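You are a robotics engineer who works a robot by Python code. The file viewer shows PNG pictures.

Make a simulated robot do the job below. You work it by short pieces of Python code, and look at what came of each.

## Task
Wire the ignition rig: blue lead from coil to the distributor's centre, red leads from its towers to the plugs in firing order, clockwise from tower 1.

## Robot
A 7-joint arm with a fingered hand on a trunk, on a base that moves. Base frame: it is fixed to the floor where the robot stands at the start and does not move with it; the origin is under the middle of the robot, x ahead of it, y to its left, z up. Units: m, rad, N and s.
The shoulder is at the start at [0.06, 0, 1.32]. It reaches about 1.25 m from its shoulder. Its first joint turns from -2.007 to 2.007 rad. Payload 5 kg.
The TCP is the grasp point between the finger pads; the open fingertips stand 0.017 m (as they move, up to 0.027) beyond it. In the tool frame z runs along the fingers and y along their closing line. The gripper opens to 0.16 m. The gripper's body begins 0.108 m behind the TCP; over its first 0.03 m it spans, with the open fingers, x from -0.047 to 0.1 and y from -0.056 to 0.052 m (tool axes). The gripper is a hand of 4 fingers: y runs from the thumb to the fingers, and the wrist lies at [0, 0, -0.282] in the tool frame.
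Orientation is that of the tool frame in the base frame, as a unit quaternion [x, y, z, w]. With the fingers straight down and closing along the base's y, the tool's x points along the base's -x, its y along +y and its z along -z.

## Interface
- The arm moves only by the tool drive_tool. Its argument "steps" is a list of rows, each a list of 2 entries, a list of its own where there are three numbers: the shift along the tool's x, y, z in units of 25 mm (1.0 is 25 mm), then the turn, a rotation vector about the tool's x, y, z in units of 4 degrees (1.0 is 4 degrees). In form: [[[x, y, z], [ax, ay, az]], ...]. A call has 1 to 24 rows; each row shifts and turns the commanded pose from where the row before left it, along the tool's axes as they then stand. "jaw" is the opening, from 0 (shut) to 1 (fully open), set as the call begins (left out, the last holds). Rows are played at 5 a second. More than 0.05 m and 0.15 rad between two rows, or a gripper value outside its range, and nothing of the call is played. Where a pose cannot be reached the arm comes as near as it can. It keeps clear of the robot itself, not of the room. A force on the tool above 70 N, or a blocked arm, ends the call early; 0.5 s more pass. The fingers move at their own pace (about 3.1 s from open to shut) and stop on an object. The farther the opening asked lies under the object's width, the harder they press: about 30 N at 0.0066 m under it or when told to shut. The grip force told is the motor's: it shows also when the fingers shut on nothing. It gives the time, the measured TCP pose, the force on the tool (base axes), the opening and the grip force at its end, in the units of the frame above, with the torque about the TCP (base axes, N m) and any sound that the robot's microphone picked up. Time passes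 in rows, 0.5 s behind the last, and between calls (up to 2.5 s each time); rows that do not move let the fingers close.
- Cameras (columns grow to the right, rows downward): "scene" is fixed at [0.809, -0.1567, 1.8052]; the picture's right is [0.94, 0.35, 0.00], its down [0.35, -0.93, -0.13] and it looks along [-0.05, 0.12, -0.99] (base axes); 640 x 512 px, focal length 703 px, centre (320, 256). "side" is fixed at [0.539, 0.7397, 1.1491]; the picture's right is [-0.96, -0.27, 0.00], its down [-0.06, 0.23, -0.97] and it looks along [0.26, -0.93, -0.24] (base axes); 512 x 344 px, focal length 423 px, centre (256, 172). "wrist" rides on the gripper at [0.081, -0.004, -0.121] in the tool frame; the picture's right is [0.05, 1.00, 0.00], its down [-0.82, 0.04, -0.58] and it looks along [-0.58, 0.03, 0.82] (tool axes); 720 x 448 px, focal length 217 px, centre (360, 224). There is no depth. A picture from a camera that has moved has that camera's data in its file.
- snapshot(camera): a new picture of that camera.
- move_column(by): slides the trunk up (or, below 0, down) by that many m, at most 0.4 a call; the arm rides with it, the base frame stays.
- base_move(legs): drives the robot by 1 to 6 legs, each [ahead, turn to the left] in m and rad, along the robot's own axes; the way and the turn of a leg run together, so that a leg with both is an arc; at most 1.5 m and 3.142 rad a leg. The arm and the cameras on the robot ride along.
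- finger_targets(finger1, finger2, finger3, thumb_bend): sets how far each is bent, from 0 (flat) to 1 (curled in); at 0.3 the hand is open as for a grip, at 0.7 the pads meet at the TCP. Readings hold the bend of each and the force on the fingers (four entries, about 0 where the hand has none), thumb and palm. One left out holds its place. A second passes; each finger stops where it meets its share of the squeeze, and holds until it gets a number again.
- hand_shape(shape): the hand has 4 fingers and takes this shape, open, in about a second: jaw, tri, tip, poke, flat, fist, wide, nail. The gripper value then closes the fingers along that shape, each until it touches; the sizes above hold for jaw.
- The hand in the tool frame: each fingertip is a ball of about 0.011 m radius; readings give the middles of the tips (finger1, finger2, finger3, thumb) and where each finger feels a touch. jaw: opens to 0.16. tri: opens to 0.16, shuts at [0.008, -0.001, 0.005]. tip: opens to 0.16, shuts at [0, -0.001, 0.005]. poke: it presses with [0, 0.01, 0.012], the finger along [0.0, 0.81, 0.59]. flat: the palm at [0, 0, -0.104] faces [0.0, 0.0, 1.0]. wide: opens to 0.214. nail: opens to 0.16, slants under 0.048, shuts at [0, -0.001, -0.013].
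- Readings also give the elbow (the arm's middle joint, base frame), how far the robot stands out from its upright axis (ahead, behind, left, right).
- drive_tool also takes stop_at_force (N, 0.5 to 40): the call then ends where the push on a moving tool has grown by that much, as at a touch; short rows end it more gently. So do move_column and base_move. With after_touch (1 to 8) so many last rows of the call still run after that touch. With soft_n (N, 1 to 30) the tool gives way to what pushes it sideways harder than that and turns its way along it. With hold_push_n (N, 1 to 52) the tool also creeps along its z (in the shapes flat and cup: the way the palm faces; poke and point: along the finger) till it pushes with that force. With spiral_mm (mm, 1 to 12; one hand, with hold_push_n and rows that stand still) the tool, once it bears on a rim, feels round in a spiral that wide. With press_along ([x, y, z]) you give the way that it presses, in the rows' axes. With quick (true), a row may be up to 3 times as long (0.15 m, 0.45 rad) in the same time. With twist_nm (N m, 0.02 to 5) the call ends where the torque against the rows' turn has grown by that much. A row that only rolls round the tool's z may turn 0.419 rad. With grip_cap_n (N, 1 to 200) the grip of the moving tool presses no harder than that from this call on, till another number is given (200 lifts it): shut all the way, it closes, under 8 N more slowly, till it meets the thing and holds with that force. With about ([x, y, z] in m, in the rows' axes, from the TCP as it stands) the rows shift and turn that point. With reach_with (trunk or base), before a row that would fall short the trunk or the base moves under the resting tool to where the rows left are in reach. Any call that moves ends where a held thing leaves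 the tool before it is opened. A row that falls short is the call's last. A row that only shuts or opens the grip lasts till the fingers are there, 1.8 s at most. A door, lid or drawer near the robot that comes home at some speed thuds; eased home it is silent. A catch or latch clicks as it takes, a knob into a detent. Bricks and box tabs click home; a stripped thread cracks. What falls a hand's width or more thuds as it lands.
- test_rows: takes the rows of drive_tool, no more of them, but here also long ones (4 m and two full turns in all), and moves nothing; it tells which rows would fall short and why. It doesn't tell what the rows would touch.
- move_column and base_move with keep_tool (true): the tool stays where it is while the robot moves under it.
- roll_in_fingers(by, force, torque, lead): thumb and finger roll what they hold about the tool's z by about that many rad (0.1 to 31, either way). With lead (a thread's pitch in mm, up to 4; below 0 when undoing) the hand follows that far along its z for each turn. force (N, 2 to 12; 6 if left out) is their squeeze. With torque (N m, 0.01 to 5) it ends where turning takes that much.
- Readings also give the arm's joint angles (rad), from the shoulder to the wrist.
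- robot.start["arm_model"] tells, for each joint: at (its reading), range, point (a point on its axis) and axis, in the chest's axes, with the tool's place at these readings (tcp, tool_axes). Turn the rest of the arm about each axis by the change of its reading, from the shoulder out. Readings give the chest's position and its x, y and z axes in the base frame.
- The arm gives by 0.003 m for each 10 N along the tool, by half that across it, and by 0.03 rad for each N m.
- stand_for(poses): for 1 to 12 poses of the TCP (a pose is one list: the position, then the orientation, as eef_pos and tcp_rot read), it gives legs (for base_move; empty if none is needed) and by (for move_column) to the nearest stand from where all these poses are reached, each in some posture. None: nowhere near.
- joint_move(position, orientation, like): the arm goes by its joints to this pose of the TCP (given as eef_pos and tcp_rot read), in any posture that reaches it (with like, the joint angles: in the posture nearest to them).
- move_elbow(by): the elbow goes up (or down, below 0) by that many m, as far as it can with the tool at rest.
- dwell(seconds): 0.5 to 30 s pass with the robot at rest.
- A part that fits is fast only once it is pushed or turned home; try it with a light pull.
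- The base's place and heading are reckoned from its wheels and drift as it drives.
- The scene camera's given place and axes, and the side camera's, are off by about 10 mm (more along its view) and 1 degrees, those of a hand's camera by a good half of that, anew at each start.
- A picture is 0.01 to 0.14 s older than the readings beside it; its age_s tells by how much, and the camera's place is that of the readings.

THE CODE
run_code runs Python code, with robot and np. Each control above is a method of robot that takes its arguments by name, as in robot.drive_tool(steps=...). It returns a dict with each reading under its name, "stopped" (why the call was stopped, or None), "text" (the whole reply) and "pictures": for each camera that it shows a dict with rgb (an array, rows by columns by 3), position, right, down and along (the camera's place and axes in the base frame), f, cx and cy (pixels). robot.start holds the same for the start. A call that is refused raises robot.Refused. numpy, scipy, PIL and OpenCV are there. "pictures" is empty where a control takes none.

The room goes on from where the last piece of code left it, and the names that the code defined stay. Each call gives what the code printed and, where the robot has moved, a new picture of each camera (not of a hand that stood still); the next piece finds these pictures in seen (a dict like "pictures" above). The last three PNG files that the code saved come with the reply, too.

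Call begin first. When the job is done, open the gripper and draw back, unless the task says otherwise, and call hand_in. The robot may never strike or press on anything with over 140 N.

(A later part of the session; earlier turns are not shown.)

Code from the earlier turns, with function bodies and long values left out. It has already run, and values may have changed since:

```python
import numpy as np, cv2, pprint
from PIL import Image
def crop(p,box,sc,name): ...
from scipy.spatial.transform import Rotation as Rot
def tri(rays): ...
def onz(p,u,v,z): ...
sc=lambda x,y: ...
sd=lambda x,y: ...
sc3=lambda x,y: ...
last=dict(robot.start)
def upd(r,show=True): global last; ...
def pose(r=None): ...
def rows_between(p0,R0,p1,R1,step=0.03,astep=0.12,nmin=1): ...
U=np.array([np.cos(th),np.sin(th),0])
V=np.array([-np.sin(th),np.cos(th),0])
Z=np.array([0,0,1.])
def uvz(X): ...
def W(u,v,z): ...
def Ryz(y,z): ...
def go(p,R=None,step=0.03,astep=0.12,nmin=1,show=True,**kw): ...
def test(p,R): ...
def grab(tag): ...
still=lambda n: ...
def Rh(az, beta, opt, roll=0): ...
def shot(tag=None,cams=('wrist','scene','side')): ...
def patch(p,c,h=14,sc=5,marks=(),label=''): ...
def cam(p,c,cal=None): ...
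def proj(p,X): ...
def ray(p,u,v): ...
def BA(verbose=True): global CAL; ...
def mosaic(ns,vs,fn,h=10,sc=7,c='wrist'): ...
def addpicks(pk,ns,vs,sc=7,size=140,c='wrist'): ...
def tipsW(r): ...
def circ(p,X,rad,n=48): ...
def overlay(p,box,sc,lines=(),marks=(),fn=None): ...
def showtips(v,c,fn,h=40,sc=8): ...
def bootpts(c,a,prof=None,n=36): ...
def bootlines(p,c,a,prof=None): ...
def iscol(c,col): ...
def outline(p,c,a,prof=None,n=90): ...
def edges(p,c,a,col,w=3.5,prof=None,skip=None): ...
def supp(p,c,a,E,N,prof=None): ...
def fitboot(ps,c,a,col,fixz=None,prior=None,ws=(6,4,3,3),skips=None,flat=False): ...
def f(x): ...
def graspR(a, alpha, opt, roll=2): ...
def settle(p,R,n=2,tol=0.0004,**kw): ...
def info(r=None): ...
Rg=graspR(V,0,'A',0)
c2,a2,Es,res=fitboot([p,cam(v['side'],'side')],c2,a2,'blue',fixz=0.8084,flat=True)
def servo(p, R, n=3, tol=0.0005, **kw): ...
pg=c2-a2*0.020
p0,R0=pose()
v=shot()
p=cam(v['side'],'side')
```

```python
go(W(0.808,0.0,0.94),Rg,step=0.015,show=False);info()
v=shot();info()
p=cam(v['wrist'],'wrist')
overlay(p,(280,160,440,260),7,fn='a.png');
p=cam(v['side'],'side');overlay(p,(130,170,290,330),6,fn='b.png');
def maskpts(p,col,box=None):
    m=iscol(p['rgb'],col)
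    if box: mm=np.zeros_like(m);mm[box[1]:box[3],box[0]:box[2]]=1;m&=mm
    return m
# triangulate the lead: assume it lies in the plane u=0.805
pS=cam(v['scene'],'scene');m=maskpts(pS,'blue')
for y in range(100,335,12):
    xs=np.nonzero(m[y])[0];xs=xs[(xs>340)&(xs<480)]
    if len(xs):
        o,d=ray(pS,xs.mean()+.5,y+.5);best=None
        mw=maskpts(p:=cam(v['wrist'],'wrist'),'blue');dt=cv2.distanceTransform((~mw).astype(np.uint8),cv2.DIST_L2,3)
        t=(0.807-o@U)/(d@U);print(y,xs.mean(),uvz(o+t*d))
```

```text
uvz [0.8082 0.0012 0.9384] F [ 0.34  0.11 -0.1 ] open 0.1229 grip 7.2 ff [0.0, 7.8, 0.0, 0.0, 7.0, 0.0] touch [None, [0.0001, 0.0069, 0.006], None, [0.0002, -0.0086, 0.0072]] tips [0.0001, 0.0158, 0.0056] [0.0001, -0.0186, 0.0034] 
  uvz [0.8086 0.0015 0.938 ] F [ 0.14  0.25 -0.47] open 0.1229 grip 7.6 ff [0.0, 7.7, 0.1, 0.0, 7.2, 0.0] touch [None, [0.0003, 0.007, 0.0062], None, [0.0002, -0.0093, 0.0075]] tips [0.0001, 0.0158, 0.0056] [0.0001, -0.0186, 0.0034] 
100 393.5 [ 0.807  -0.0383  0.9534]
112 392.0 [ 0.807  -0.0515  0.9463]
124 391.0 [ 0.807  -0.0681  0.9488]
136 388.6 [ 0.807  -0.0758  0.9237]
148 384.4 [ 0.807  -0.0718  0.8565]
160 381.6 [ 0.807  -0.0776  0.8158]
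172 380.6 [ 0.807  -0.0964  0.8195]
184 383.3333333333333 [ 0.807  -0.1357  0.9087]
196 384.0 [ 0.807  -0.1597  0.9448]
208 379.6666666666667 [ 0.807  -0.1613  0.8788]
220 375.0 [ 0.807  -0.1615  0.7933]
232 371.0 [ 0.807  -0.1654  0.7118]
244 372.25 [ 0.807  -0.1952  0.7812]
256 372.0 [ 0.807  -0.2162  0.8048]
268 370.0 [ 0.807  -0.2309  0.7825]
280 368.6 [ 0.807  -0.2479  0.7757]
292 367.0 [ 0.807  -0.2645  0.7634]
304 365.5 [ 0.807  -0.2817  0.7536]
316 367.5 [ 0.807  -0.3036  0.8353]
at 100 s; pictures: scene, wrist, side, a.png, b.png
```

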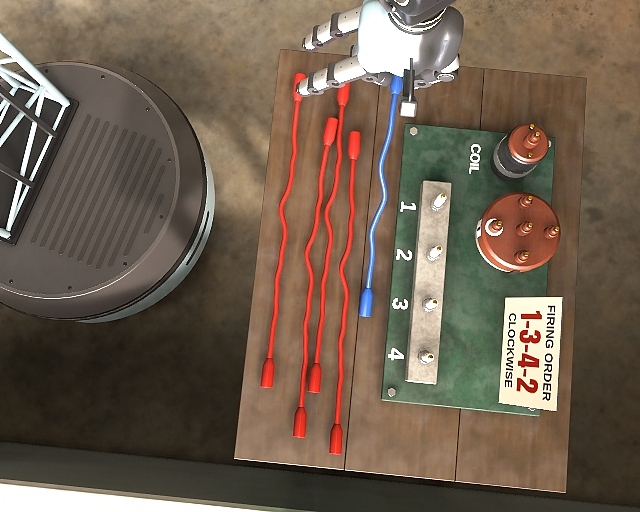

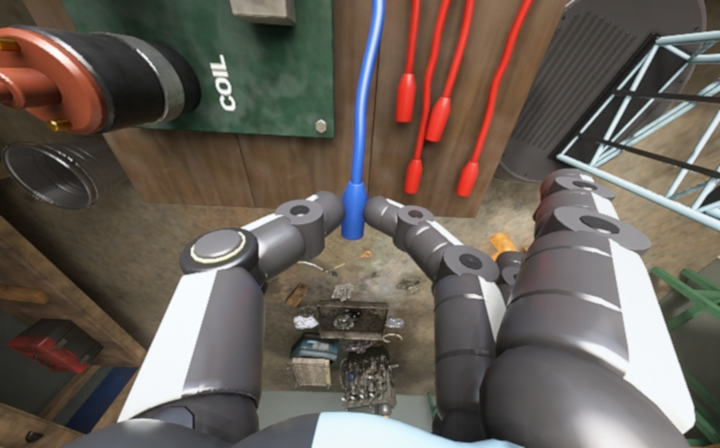

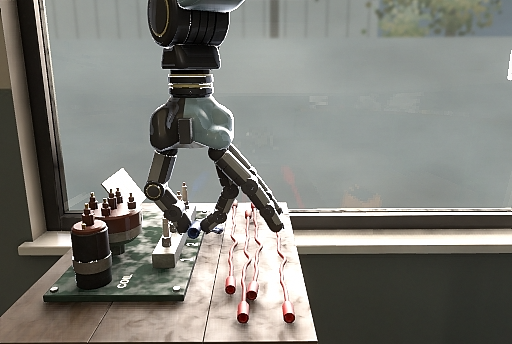

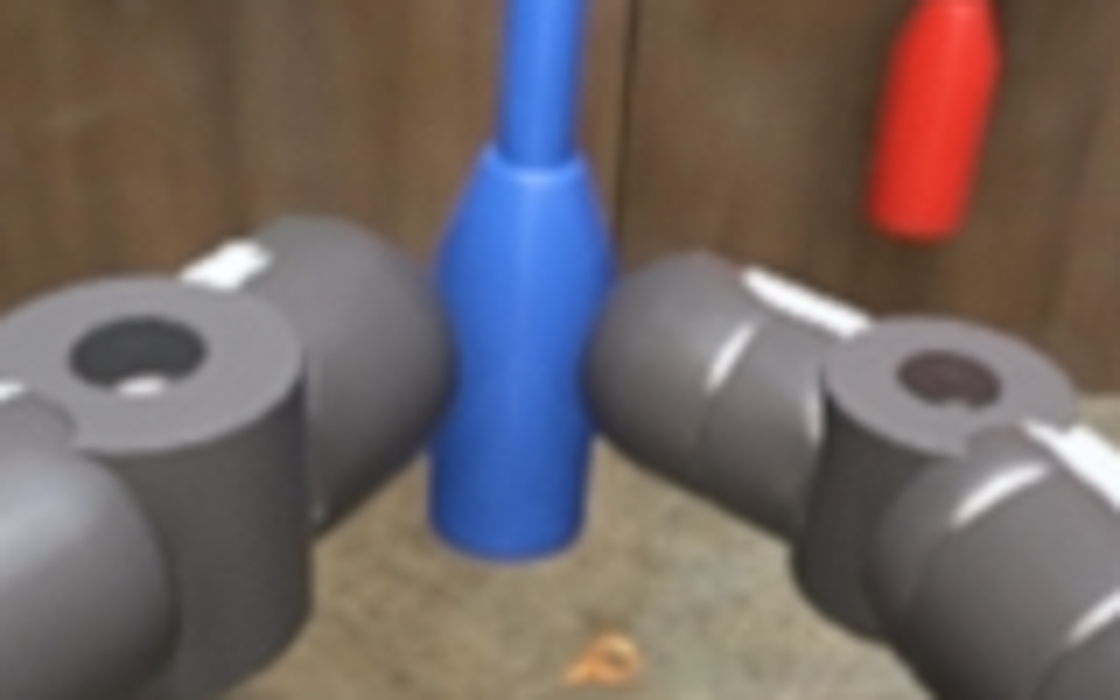

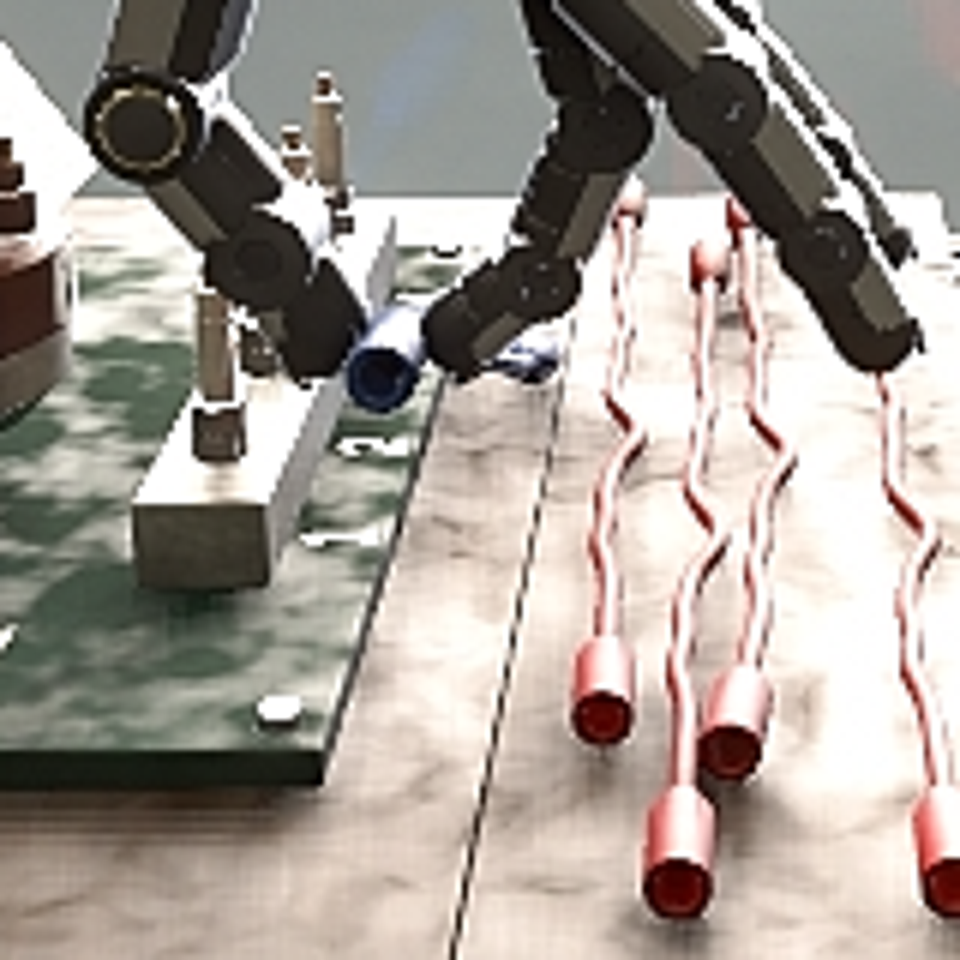

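```python
go(W(0.80,-0.01,1.02),Rg,step=0.015,show=False);info();va=shot()
go(W(0.79,-0.03,1.10),Rg,step=0.015,show=False);info();vb=shot()
Image.fromarray(np.hstack([overlay(x['side'],(130,50,290,330),4) for x in(va,vb)])).save('b.png')
Image.fromarray(np.hstack([overlay(x['scene'],(300,0,480,340),3) for x in(va,vb)])).save('a.png')
```

```text
uvz [ 0.7981 -0.0092  1.0227] F [-0.35 -0.53  0.2 ] open 0.1229 grip 7.1 ff [0.1, 7.7, 0.0, 0.1, 7.1, 0.0] touch [None, [-0.0003, 0.0072, 0.0059], None, [-0.0008, -0.0096, 0.0078]] tips [0.0001, 0.0158, 0.0056] [0.0001, -0.0186, 0.0034] 
  uvz [ 0.7895 -0.0301  1.0976] F [-0.1   0.03 -0.4 ] open 0.1229 grip 7.3 ff [0.0, 7.5, 0.1, 0.0, 6.7, 0.1] touch [None, [0.0005, 0.0071, 0.0061], None, [0.0001, -0.0093, 0.0073]] tips [0.0, 0.0153, 0.0056] [0.0001, -0.0186, 0.0034]
at 106 s; pictures: scene, wrist, side, b.png, a.png
```

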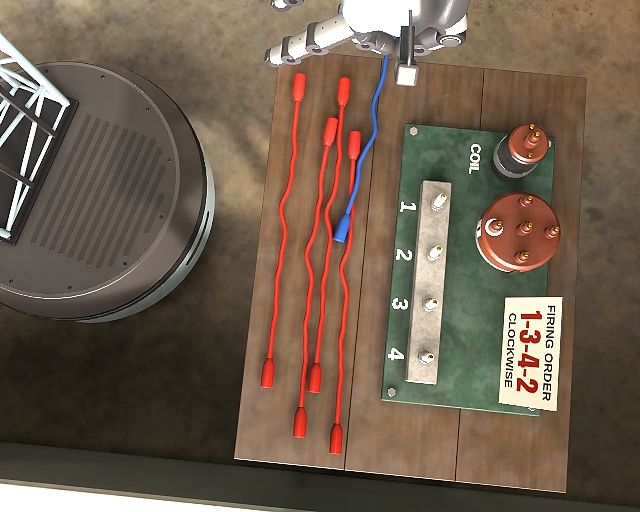

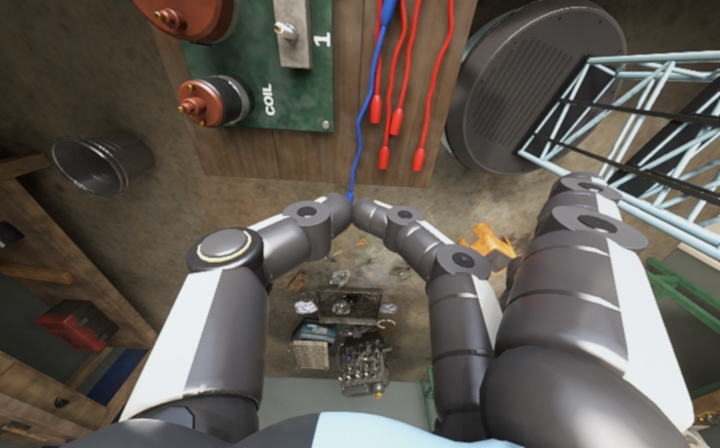

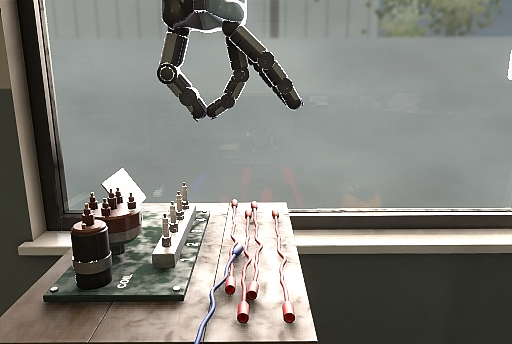

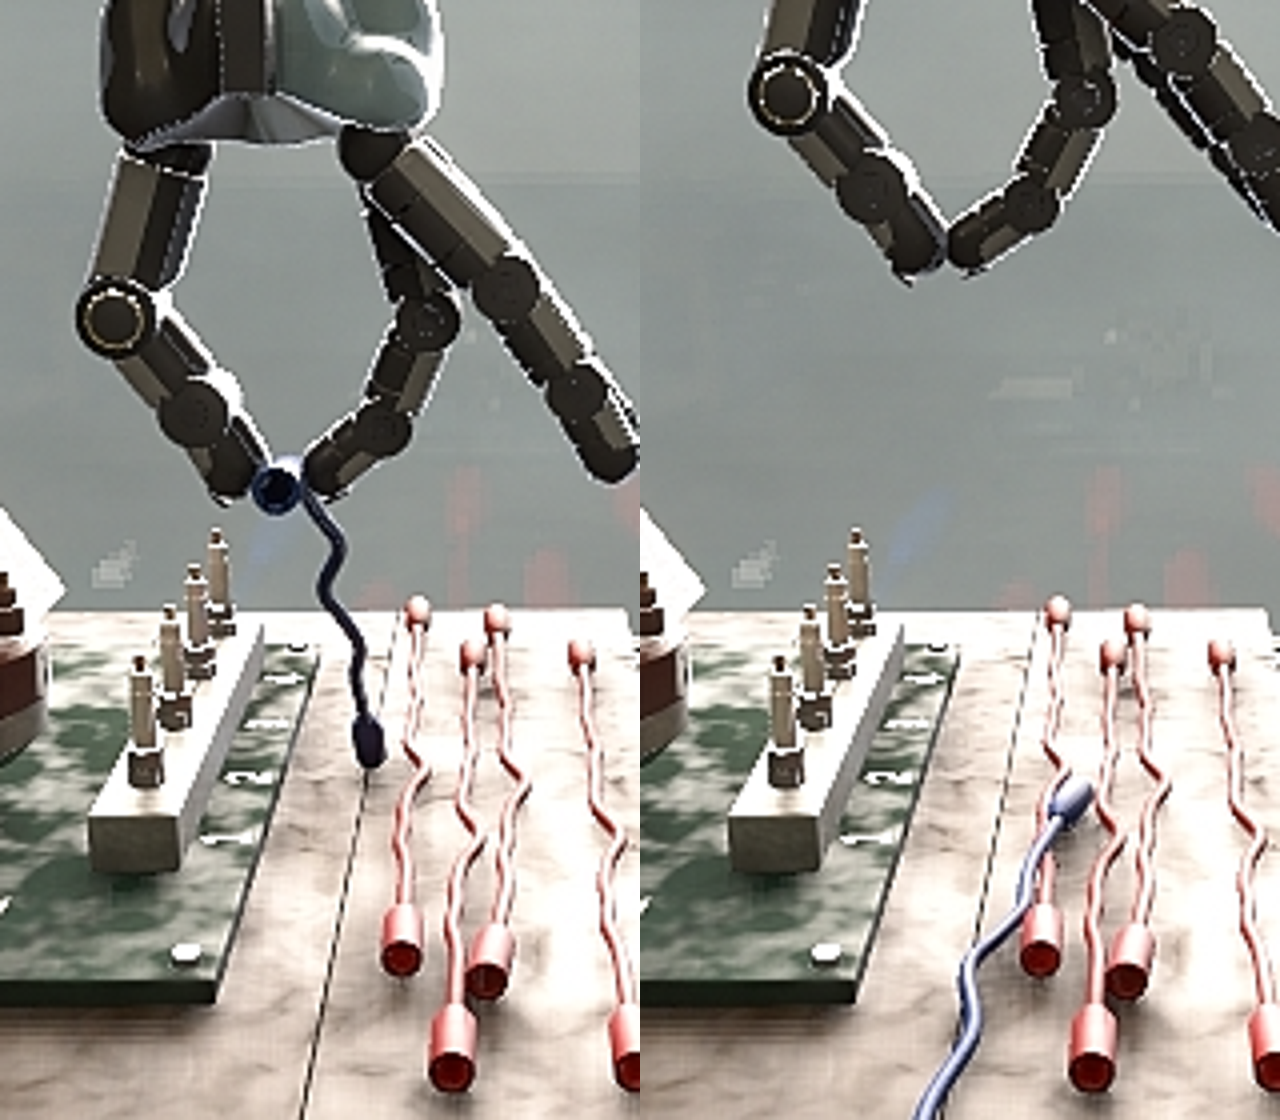

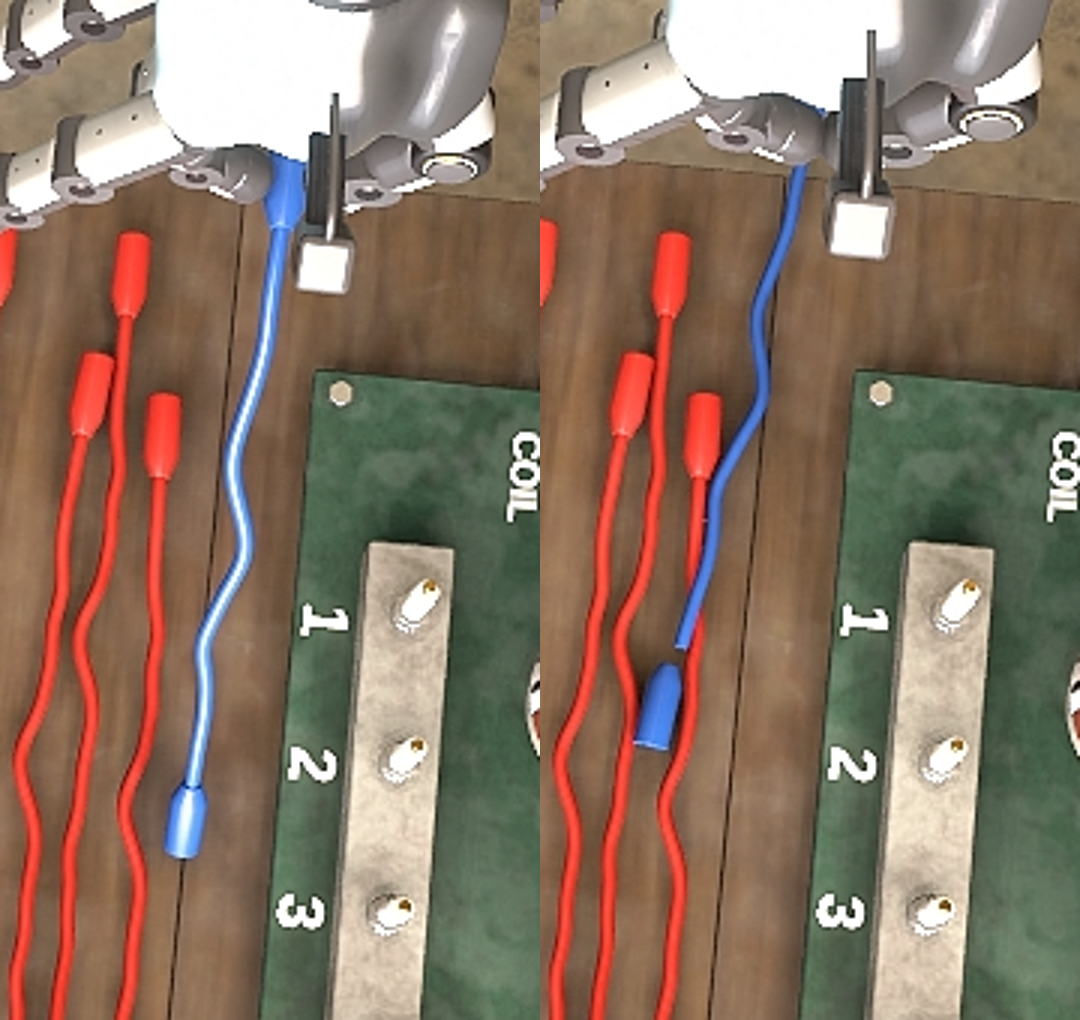

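```python
print(vb['r']['clock'],vb['r']['finger forces'],vb['r']['fingertips'])
a_=robot.snapshot(camera='scene')
print(a_['clock'])
Image.fromarray(np.hstack([overlay(x,(320,40,420,260),5) for x in(seen['scene'],a_['pictures']['scene'])])).save('a.png')
overlay(seen['wrist'],(300,0,440,240),5,fn='b.png');
```

```text
104.7 [0.0, 7.4, 0.0, 0.0, 6.4, 0.0] [[0.0305, 0.1152, -0.0073], [0.0, 0.0153, 0.0056], [-0.0303, 0.114, -0.0063], [0.0001, -0.0186, 0.0034]]
Traceback (most recent call last):
  File "code26", line 4, in <module>
    print(a_['clock'])
          ~~^^^^^^^^^
KeyError: 'clock'
at 106 s; pictures: none, as the robot has not moved
```

```python
b_=shot()
Image.fromarray(np.hstack([overlay(x,(320,40,420,260),5) for x in(a_['pictures']['scene'],b_['scene'])])).save('a.png')
overlay(b_['wrist'],(300,0,440,240),5,fn='b.png');print(last['clock'])
```

```text
106.3
at 106 s; pictures: scene, wrist, side, a.png, b.png
```

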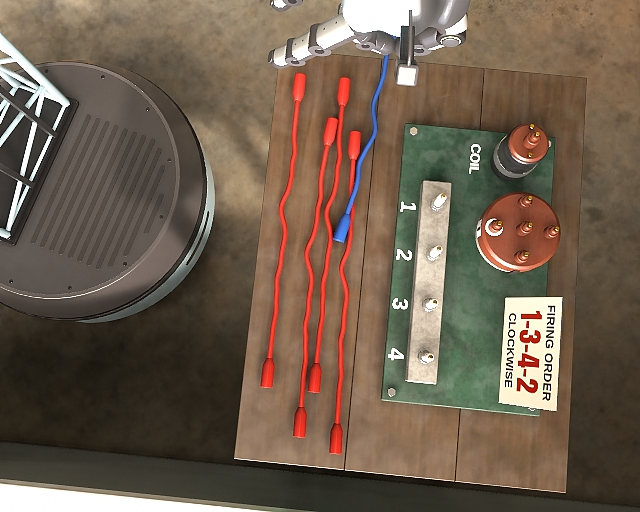

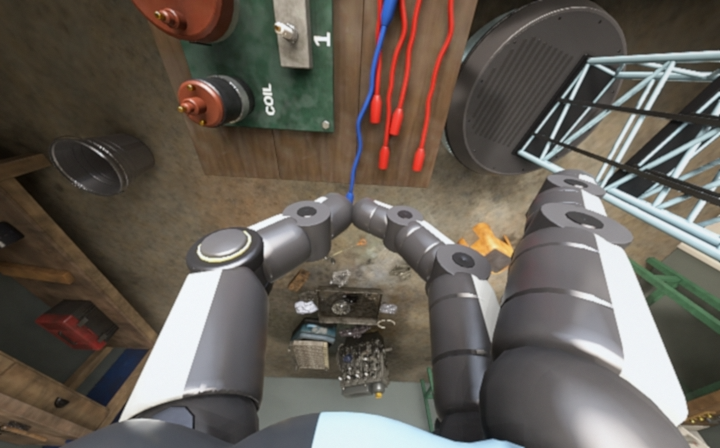

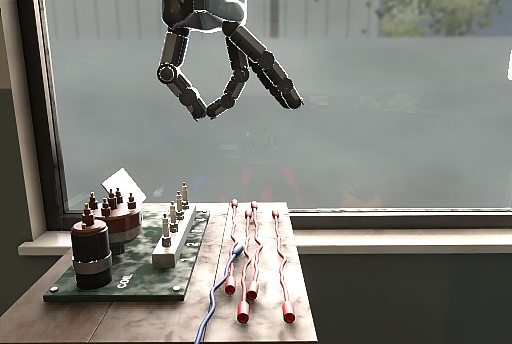

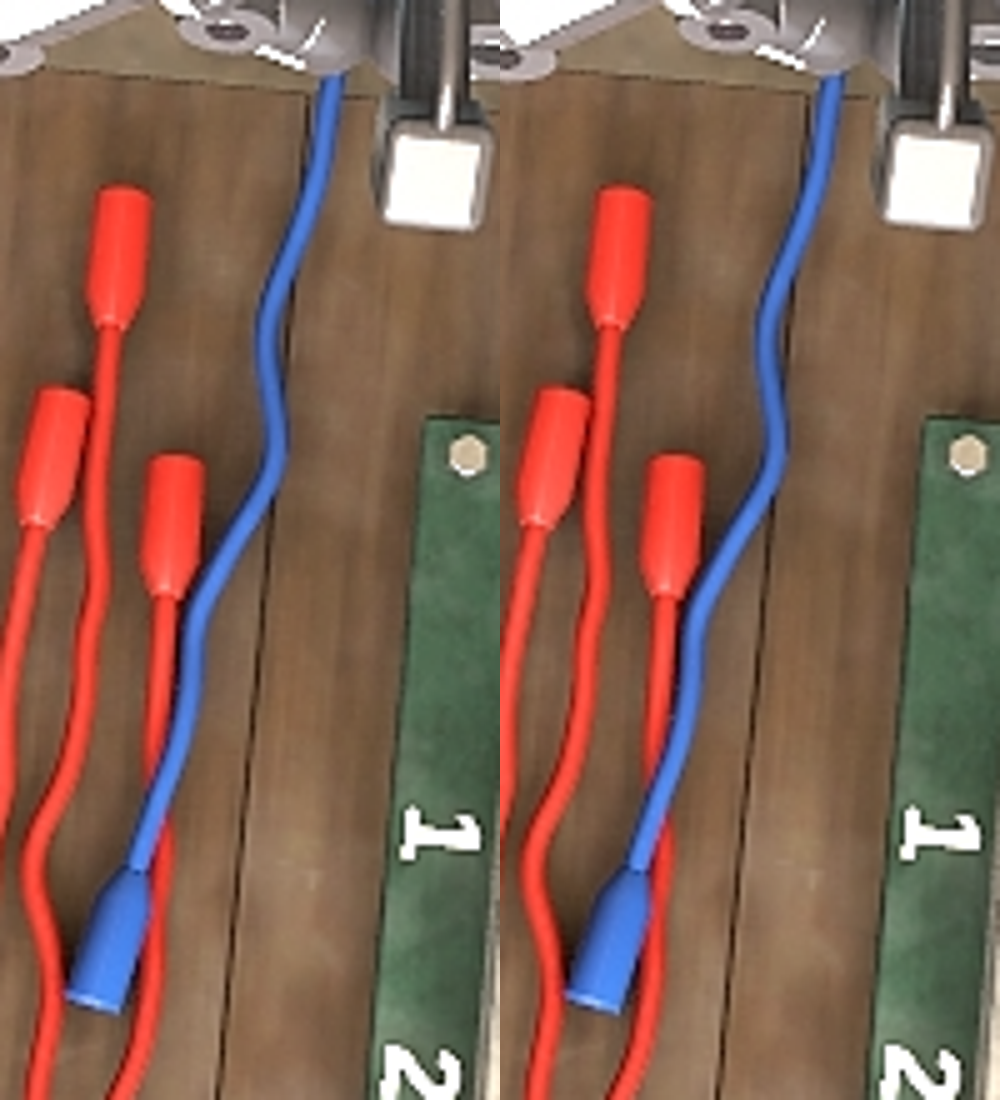

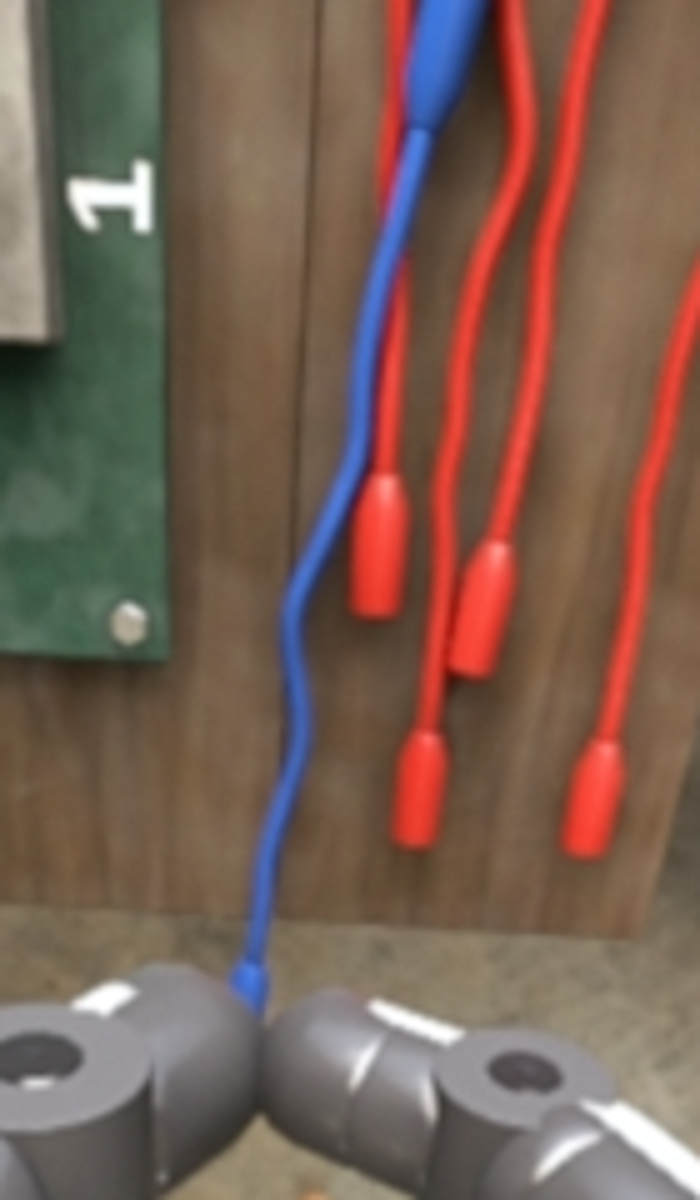

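```python
go(W(0.80,0.25,1.0),Rh(270,0,'down'),jaw=0.4,show=False);info();va=shot();print(last['joint angles'],last['elbow'],last['bend'])
go(W(0.80,0.14,0.88),Rh(270,20,'down'),show=False);info();vb=shot();print(last['joint angles'],last['elbow'])
Image.fromarray(np.vstack([x['wrist']['rgb'] for x in(va,vb)])).save('a.png')
overlay(va['scene'],(320,0,450,130),6,fn='b.png');
```

```text
uvz [0.7971 0.2467 0.9994] F [ 0.34  0.11 -1.5 ] open 0.0635 grip 0.1 ff [0.1, 0.0, 0.0, 0.0, 0.0, 0.0] touch None tips [-0.0005, 0.0406, 0.0061] [0.0002, -0.046, 0.0045] 
[-1.477, 1.213, -1.147, 1.77, 1.265, 1.108, 2.728] [0.2829, 0.4701, 1.4732] [0.01, 0.54, 0.01, 0.54]
  uvz [0.8005 0.1438 0.8787] F [-0.08 -0.29 -0.8 ] open 0.0637 grip 0.0 ff [0.0, 0.1, 0.0, 0.0, 0.0, 0.0] touch None tips [-0.0005, 0.0406, 0.0061] [0.0002, -0.046, 0.0045] 
[-1.105, 1.262, -0.892, 1.868, 1.663, 1.129, 2.143] [0.4482, 0.4179, 1.4443]
at 112 s; pictures: scene, wrist, side, a.png, b.png
```

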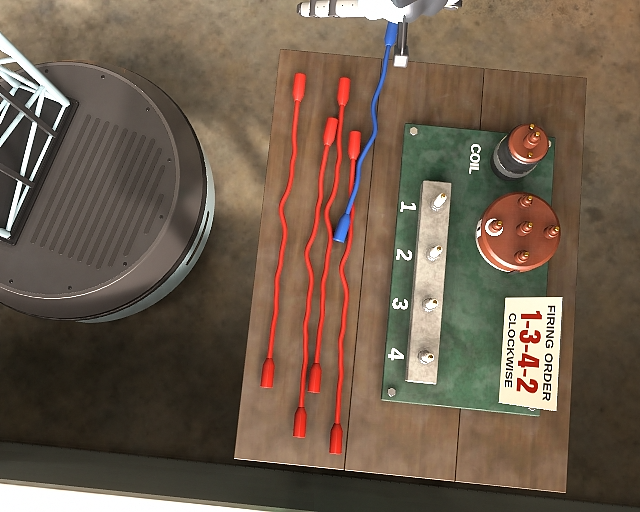

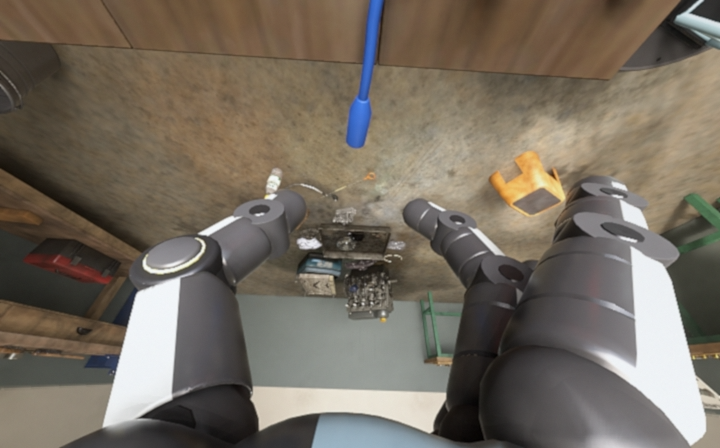

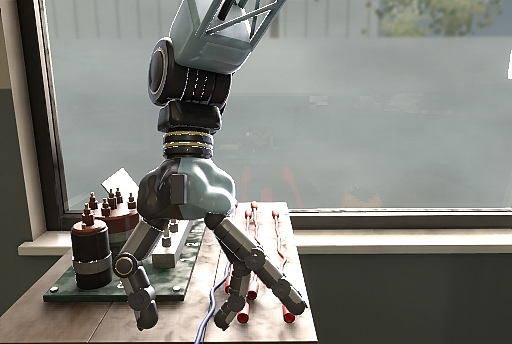

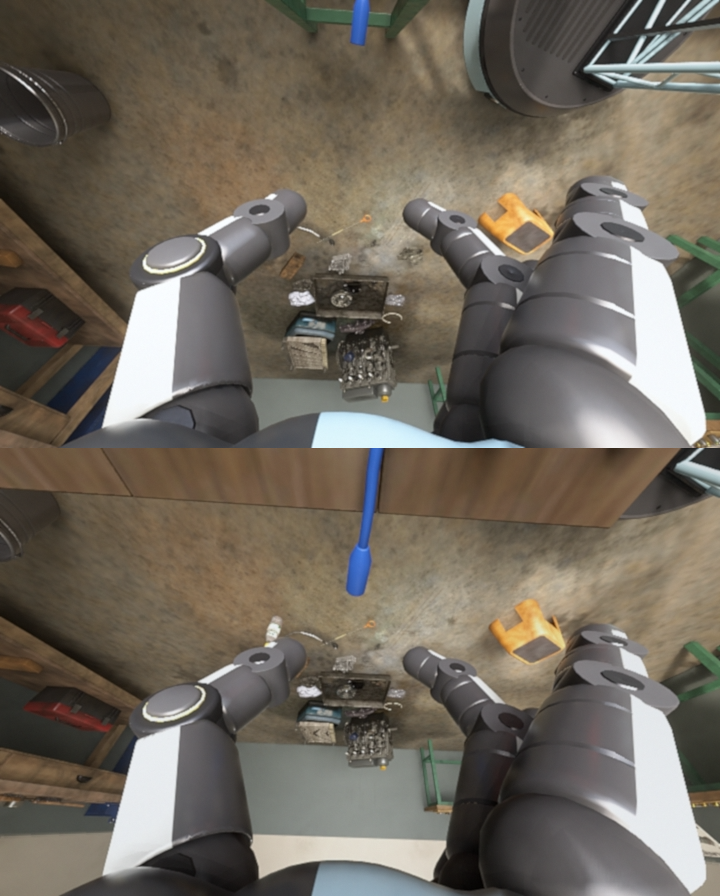

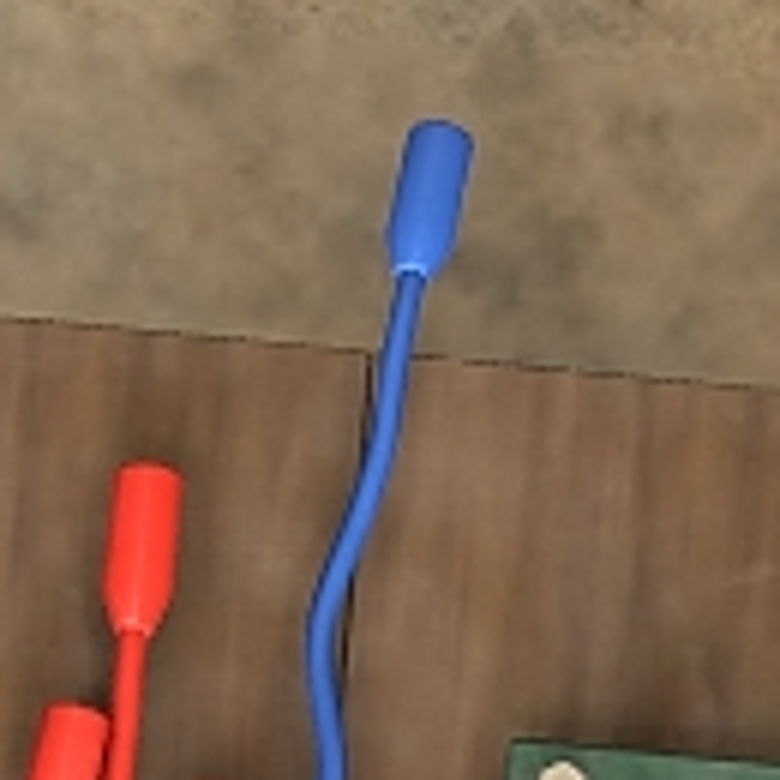

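```python
def C(v,c): return cam(v[c],c)
ps=[C(vb,'wrist'),C(va,'wrist'),C(va,'scene')]
o_,e=tri([ray(ps[0],355.5,142),ray(ps[1],358.5,42),ray(ps[2],393.5,22.5)]);print(uvz(o_),e)
r_,e=tri([ray(ps[0],362,100),ray(ps[2],388.3,45)]);print(uvz(r_),e,np.linalg.norm(o_-r_))
c,a,Es,res=fitboot(ps,o_,o_-r_,'blue');print(uvz(c),uvz(a),res)
def showfit(ps,c,a,fn='a.png',h=36,sc=6,marks=()):
    out=[]
    for p in ps:
        x=np.round(proj(p,c-a*0.018));out.append(overlay(p,(x[0]-h,x[1]-h,x[0]+h,x[1]+h),sc,bootlines(p,c,a),[proj(p,m) for m in marks]))
    Image.fromarray(np.hstack(out)).save(fn)
showfit(ps,c,a)
```

```text
[0.8051 0.1419 0.797 ] [0.0003262231948148474, 0.00023392981327504436, 0.0004606017395320152]
[0.8015 0.1121 0.7846] [0.0003024595125184949, 0.0003024595125185951] 0.03251638526859101
[0.8058 0.1421 0.7991] [0.1167 0.9729 0.1995] [0.67, 0.37, 0.13]
at 112 s; pictures: a.png
```

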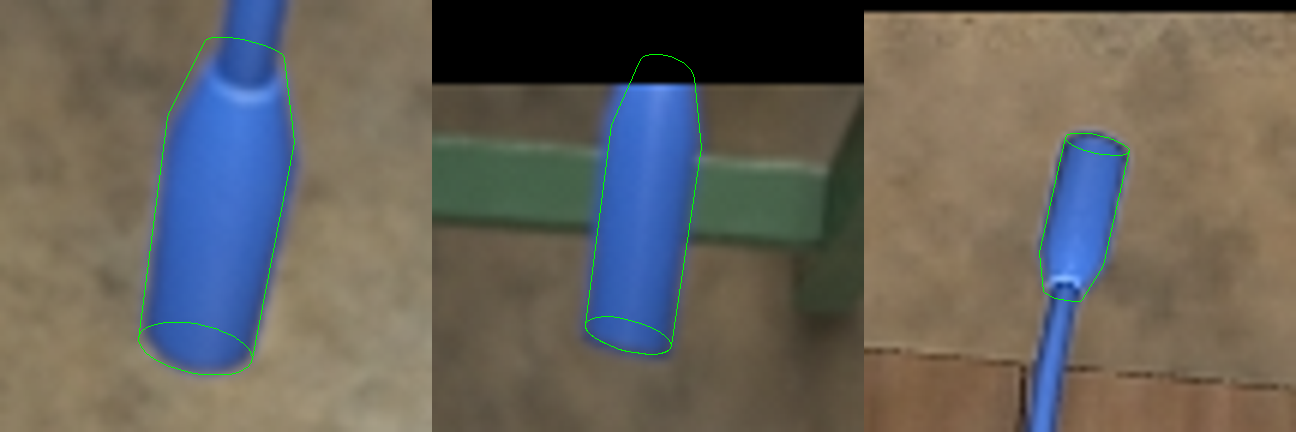

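```python
def score(ps,c,a,col):
    s_=0
    for p in ps:
        E=edges(p,c,a,col,3)
        if len(E[0]): s_+=np.exp(-(supp(p,c,a,*E)/0.6)**2).sum()
    return s_
def fitmulti(ps,c,a,col,pitches=(-30,-15,0,15),**kw):
    best=None;a=np.array(a)/np.linalg.norm(a);ax=np.cross(a,Z);ax/=np.linalg.norm(ax);m=c-a*0.019
    for pt_ in pitches:
        b=Rot.from_rotvec(ax*np.radians(pt_)).apply(a)
        cc,aa,Es,res=fitboot(ps,m+b*0.019,b,col,ws=(6,5,4,3,3),**kw);s_=score(ps,cc,aa,col)
        print('  ',pt_,uvz(cc),uvz(aa),res,round(s_,1))
        if best is None or s_>best[0]:best=(s_,cc,aa)
    return best[1:]
c,a=fitmulti(ps,W(0.8055,0.142,0.80),W(0.11,1,0),'blue');showfit(ps,c,a)
```

```text
-30 [0.8056 0.1425 0.7937] [ 0.1069  0.9832 -0.1482] [0.36, 0.58, 0.14] 164.2
   -15 [0.8055 0.1423 0.7939] [ 0.1055  0.9825 -0.1535] [0.36, 0.55, 0.12] 165.1
   0 [0.8055 0.142  0.7942] [ 0.1049  0.9815 -0.16  ] [0.33, 0.53, 0.12] 167.7
   15 [0.8056 0.1427 0.7962] [0.1085 0.9931 0.0433] [0.5, 0.51, 0.12] 151.2
at 112 s; pictures: a.png
```

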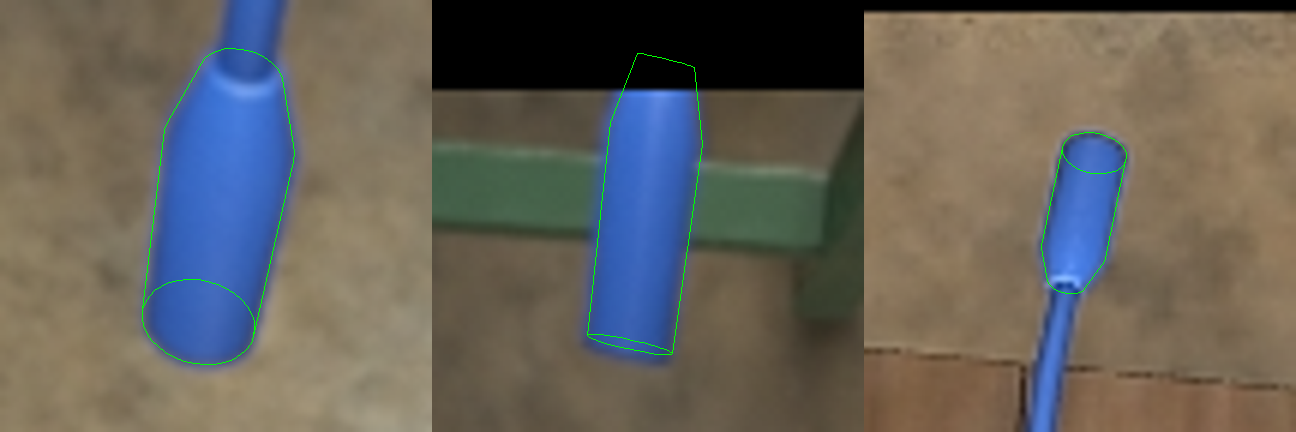

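```python
PINCH=np.array([0,-0.0005,0.0045])
def intool(X,r=None):
    p,R=pose(r);return R.T@(np.array(X)-p)
def bootrel(c,a,r=None):
    p,R=pose(r);ct=R.T@(c-p);at=R.T@a;d=PINCH-ct;s_=-d@at;off=(ct-at*s_)-PINCH
    n=np.cross(at,[0,1,0]);n/=np.linalg.norm(n);n*=np.sign(n[2])
    print('  boot in tool',ct,at,'s=%.1f mm'%(s_*1e3),'off y %.1f, outward %.1f mm'%(off[1]*1e3,off@n*1e3),'alpha %.1f'%np.degrees(np.arcsin(at[2])))
    return ct,at
Rg=graspR(a,40,'A',10);pg=c-a*0.020-Rg@PINCH
go(pg+[0,0,0.03],Rg,jaw=0.22,step=0.015,show=False);info()
vc=shot();c,a,Es,res=fitboot([C(vc,'wrist')]+ps,c,a,'blue');print(uvz(c),uvz(a),res)
Rg=graspR(a,40,'A',10);pg=c-a*0.020-Rg@PINCH
go(pg,Rg,step=0.005,stop_at_force=4,show=False);info();servo(pg,Rg);info()
vd=shot();c1,a1,Es,res=fitboot([C(vd,'wrist'),C(va,'scene')],c,a,'blue');print(uvz(c1),uvz(a1),res)
bootrel(c,a);bootrel(c1,a1)
p,R=pose();showfit([C(vc,'wrist'),C(vd,'wrist')],c1,a1,h=50,marks=[p+R@PINCH])
```

```text
uvz [0.8025 0.1198 0.8338] F [-0.84  0.33 -0.2 ] open 0.0369 grip 0.0 ff [0.1, 0.0, 0.1, 0.0, 0.0, 0.1] touch None tips [-0.0003, 0.0254, 0.0055] [-0.0003, -0.031, 0.0049] 
[0.8055 0.1404 0.7969] [ 0.1025  0.9807 -0.1663] [0.26, 0.33, 0.35, 0.07]
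  uvz [0.8013 0.1183 0.8042] F [-0.36  0.2  -0.6 ] open 0.0343 grip 0.1 ff [0.0, 0.0, 0.0, 0.1, 0.1, 0.0] touch None tips [-0.0002, 0.0276, 0.0068] [-0.0009, -0.0297, 0.0051] 
  uvz [0.8033 0.1191 0.8039] F [-0.19  0.05  0.1 ] open 0.0343 grip 0.2 ff [0.0, 0.0, 0.0, 0.0, 0.0, 0.1] touch None tips [-0.0002, 0.0276, 0.0068] [-0.0009, -0.0297, 0.0051] 
[0.805  0.1397 0.7974] [ 0.1003  0.9756 -0.1953] [0.29, 0.17]
  boot in tool [-0.0149 -0.0005  0.0169] [-0.761  -0.0001  0.6487] s=19.4 mm off y 0.0, outward -0.2 mm alpha 40.4
  boot in tool [-0.0145 -0.0001  0.0162] [-0.7417 -0.0035  0.6707] s=18.6 mm off y 0.5, outward -1.1 mm alpha 42.1
at 117 s; pictures: scene, wrist, side, a.png
```

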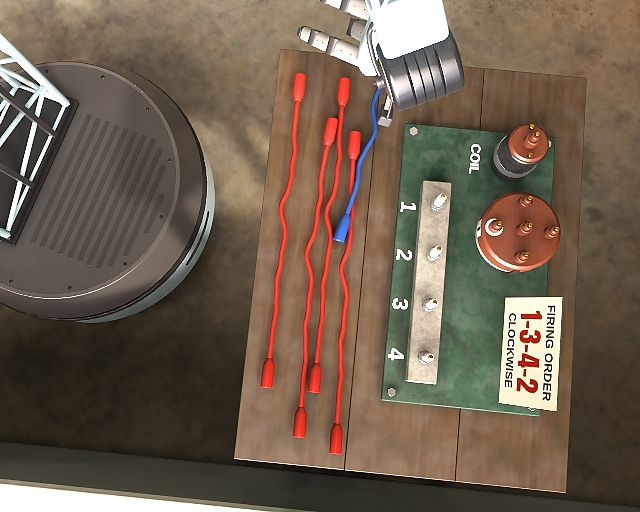

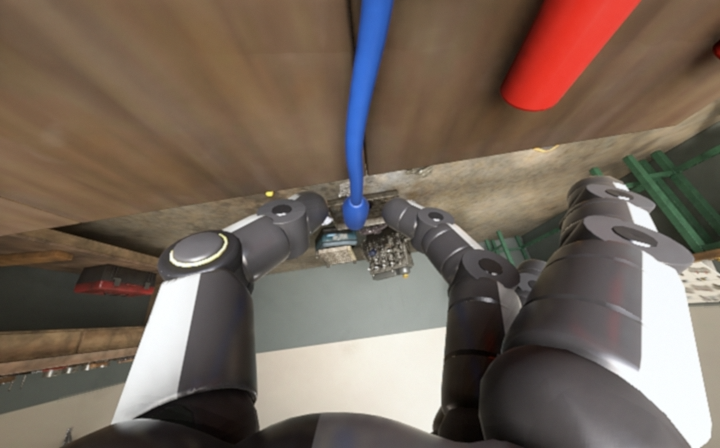

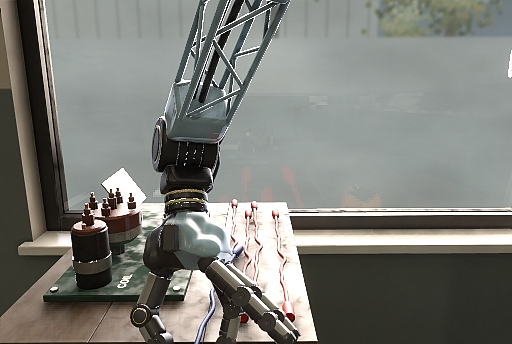

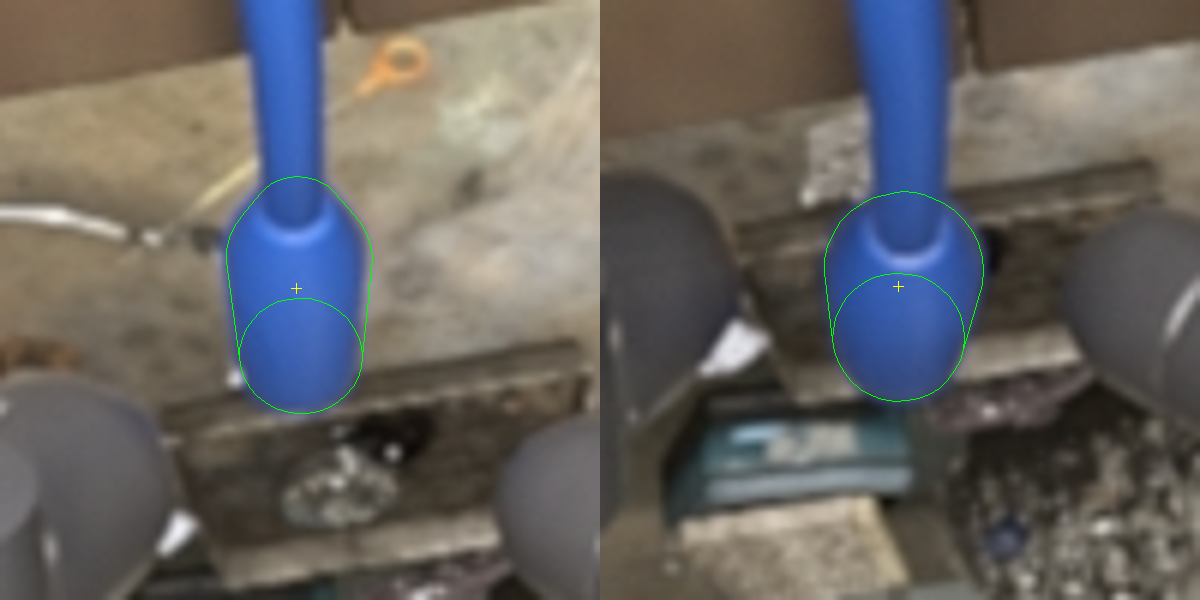

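```python
upd(robot.drive_tool(steps=still(8),jaw=0.05,grip_cap_n=12),False);info();print(last['fingertips'])
va_=shot(cams=('wrist',));info()
upd(robot.drive_tool(steps=still(6),jaw=0.03,grip_cap_n=25),False);info();print(last['fingertips'])
vb_=shot(cams=('wrist',));info()
upd(robot.dwell(seconds=4),False);info()
vc_=shot(cams=('wrist',));info()
Image.fromarray(np.hstack([overlay(x['wrist'],(315,170,395,250),6) for x in(va_,vb_,vc_)])).save('a.png')
```

```text
uvz [0.8033 0.1191 0.8037] F [0.1  0.07 0.02] open 0.0127 grip 12.5 ff [0.1, 10.7, 0.0, 0.0, 10.3, 0.0] touch [None, [-0.0009, 0.0098, 0.0047], None, [0.002, -0.009, 0.0058]] tips [0.0005, 0.0164, 0.0069] [0.0, -0.0179, 0.0041] 
[[0.0298, 0.095, 0.0047], [0.0005, 0.0164, 0.0069], [-0.0301, 0.0948, 0.004], [0.0, -0.0179, 0.0041]]
  uvz [0.8033 0.1191 0.8037] F [-0.26 -0.14 -0.1 ] open 0.0127 grip 12.3 ff [0.0, 10.7, 0.0, 0.0, 10.3, 0.0] touch [None, [-0.0007, 0.0094, 0.0052], None, [0.0014, -0.0086, 0.0062]] tips [0.0005, 0.0164, 0.0069] [0.0, -0.0179, 0.0041] 
  uvz [0.8033 0.1192 0.8037] F [ 0.18  0.21 -0.04] open 0.0128 grip 25.3 ff [0.0, 21.4, 0.0, 0.0, 21.5, 0.0] touch [None, [0.0, 0.0093, 0.004], None, [0.0008, -0.0085, 0.0047]] tips [0.0002, 0.0161, 0.0047] [0.0, -0.0179, 0.0041] 
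[[0.0298, 0.095, 0.0047], [0.0002, 0.0161, 0.0047], [-0.0294, 0.0952, 0.0044], [0.0, -0.0179, 0.0041]]
  uvz [0.8033 0.1192 0.8037] F [-0.03 -0.5   0.09] open 0.0128 grip 24.9 ff [0.0, 21.6, 0.0, 0.0, 21.5, 0.1] touch [None, [-0.0019, 0.0085, 0.0041], None, [0.0003, -0.008, 0.0047]] tips [0.0002, 0.0161, 0.0047] [0.0, -0.0179, 0.0041] 
  uvz [0.8033 0.1192 0.8037] F [-0.01 -0.07  0.16] open 0.0128 grip 24.9 ff [0.0, 21.5, 0.0, 0.1, 21.5, 0.0] touch [None, [-0.0011, 0.0087, 0.0041], None, [0.0013, -0.0082, 0.005]] tips [0.0002, 0.0161, 0.0047] [0.0, -0.0179, 0.0041] 
  uvz [0.8033 0.1192 0.8037] F [-0.27  0.28 -0.14] open 0.0128 grip 25.3 ff [0.0, 21.4, 0.0, 0.0, 21.5, 0.0] touch [None, [-0.0006, 0.0096, 0.0041], None, [0.001, -0.0084, 0.0051]] tips [0.0002, 0.0161, 0.0047] [0.0, -0.0179, 0.0041]
at 127 s; pictures: scene, wrist, side, a.png
```

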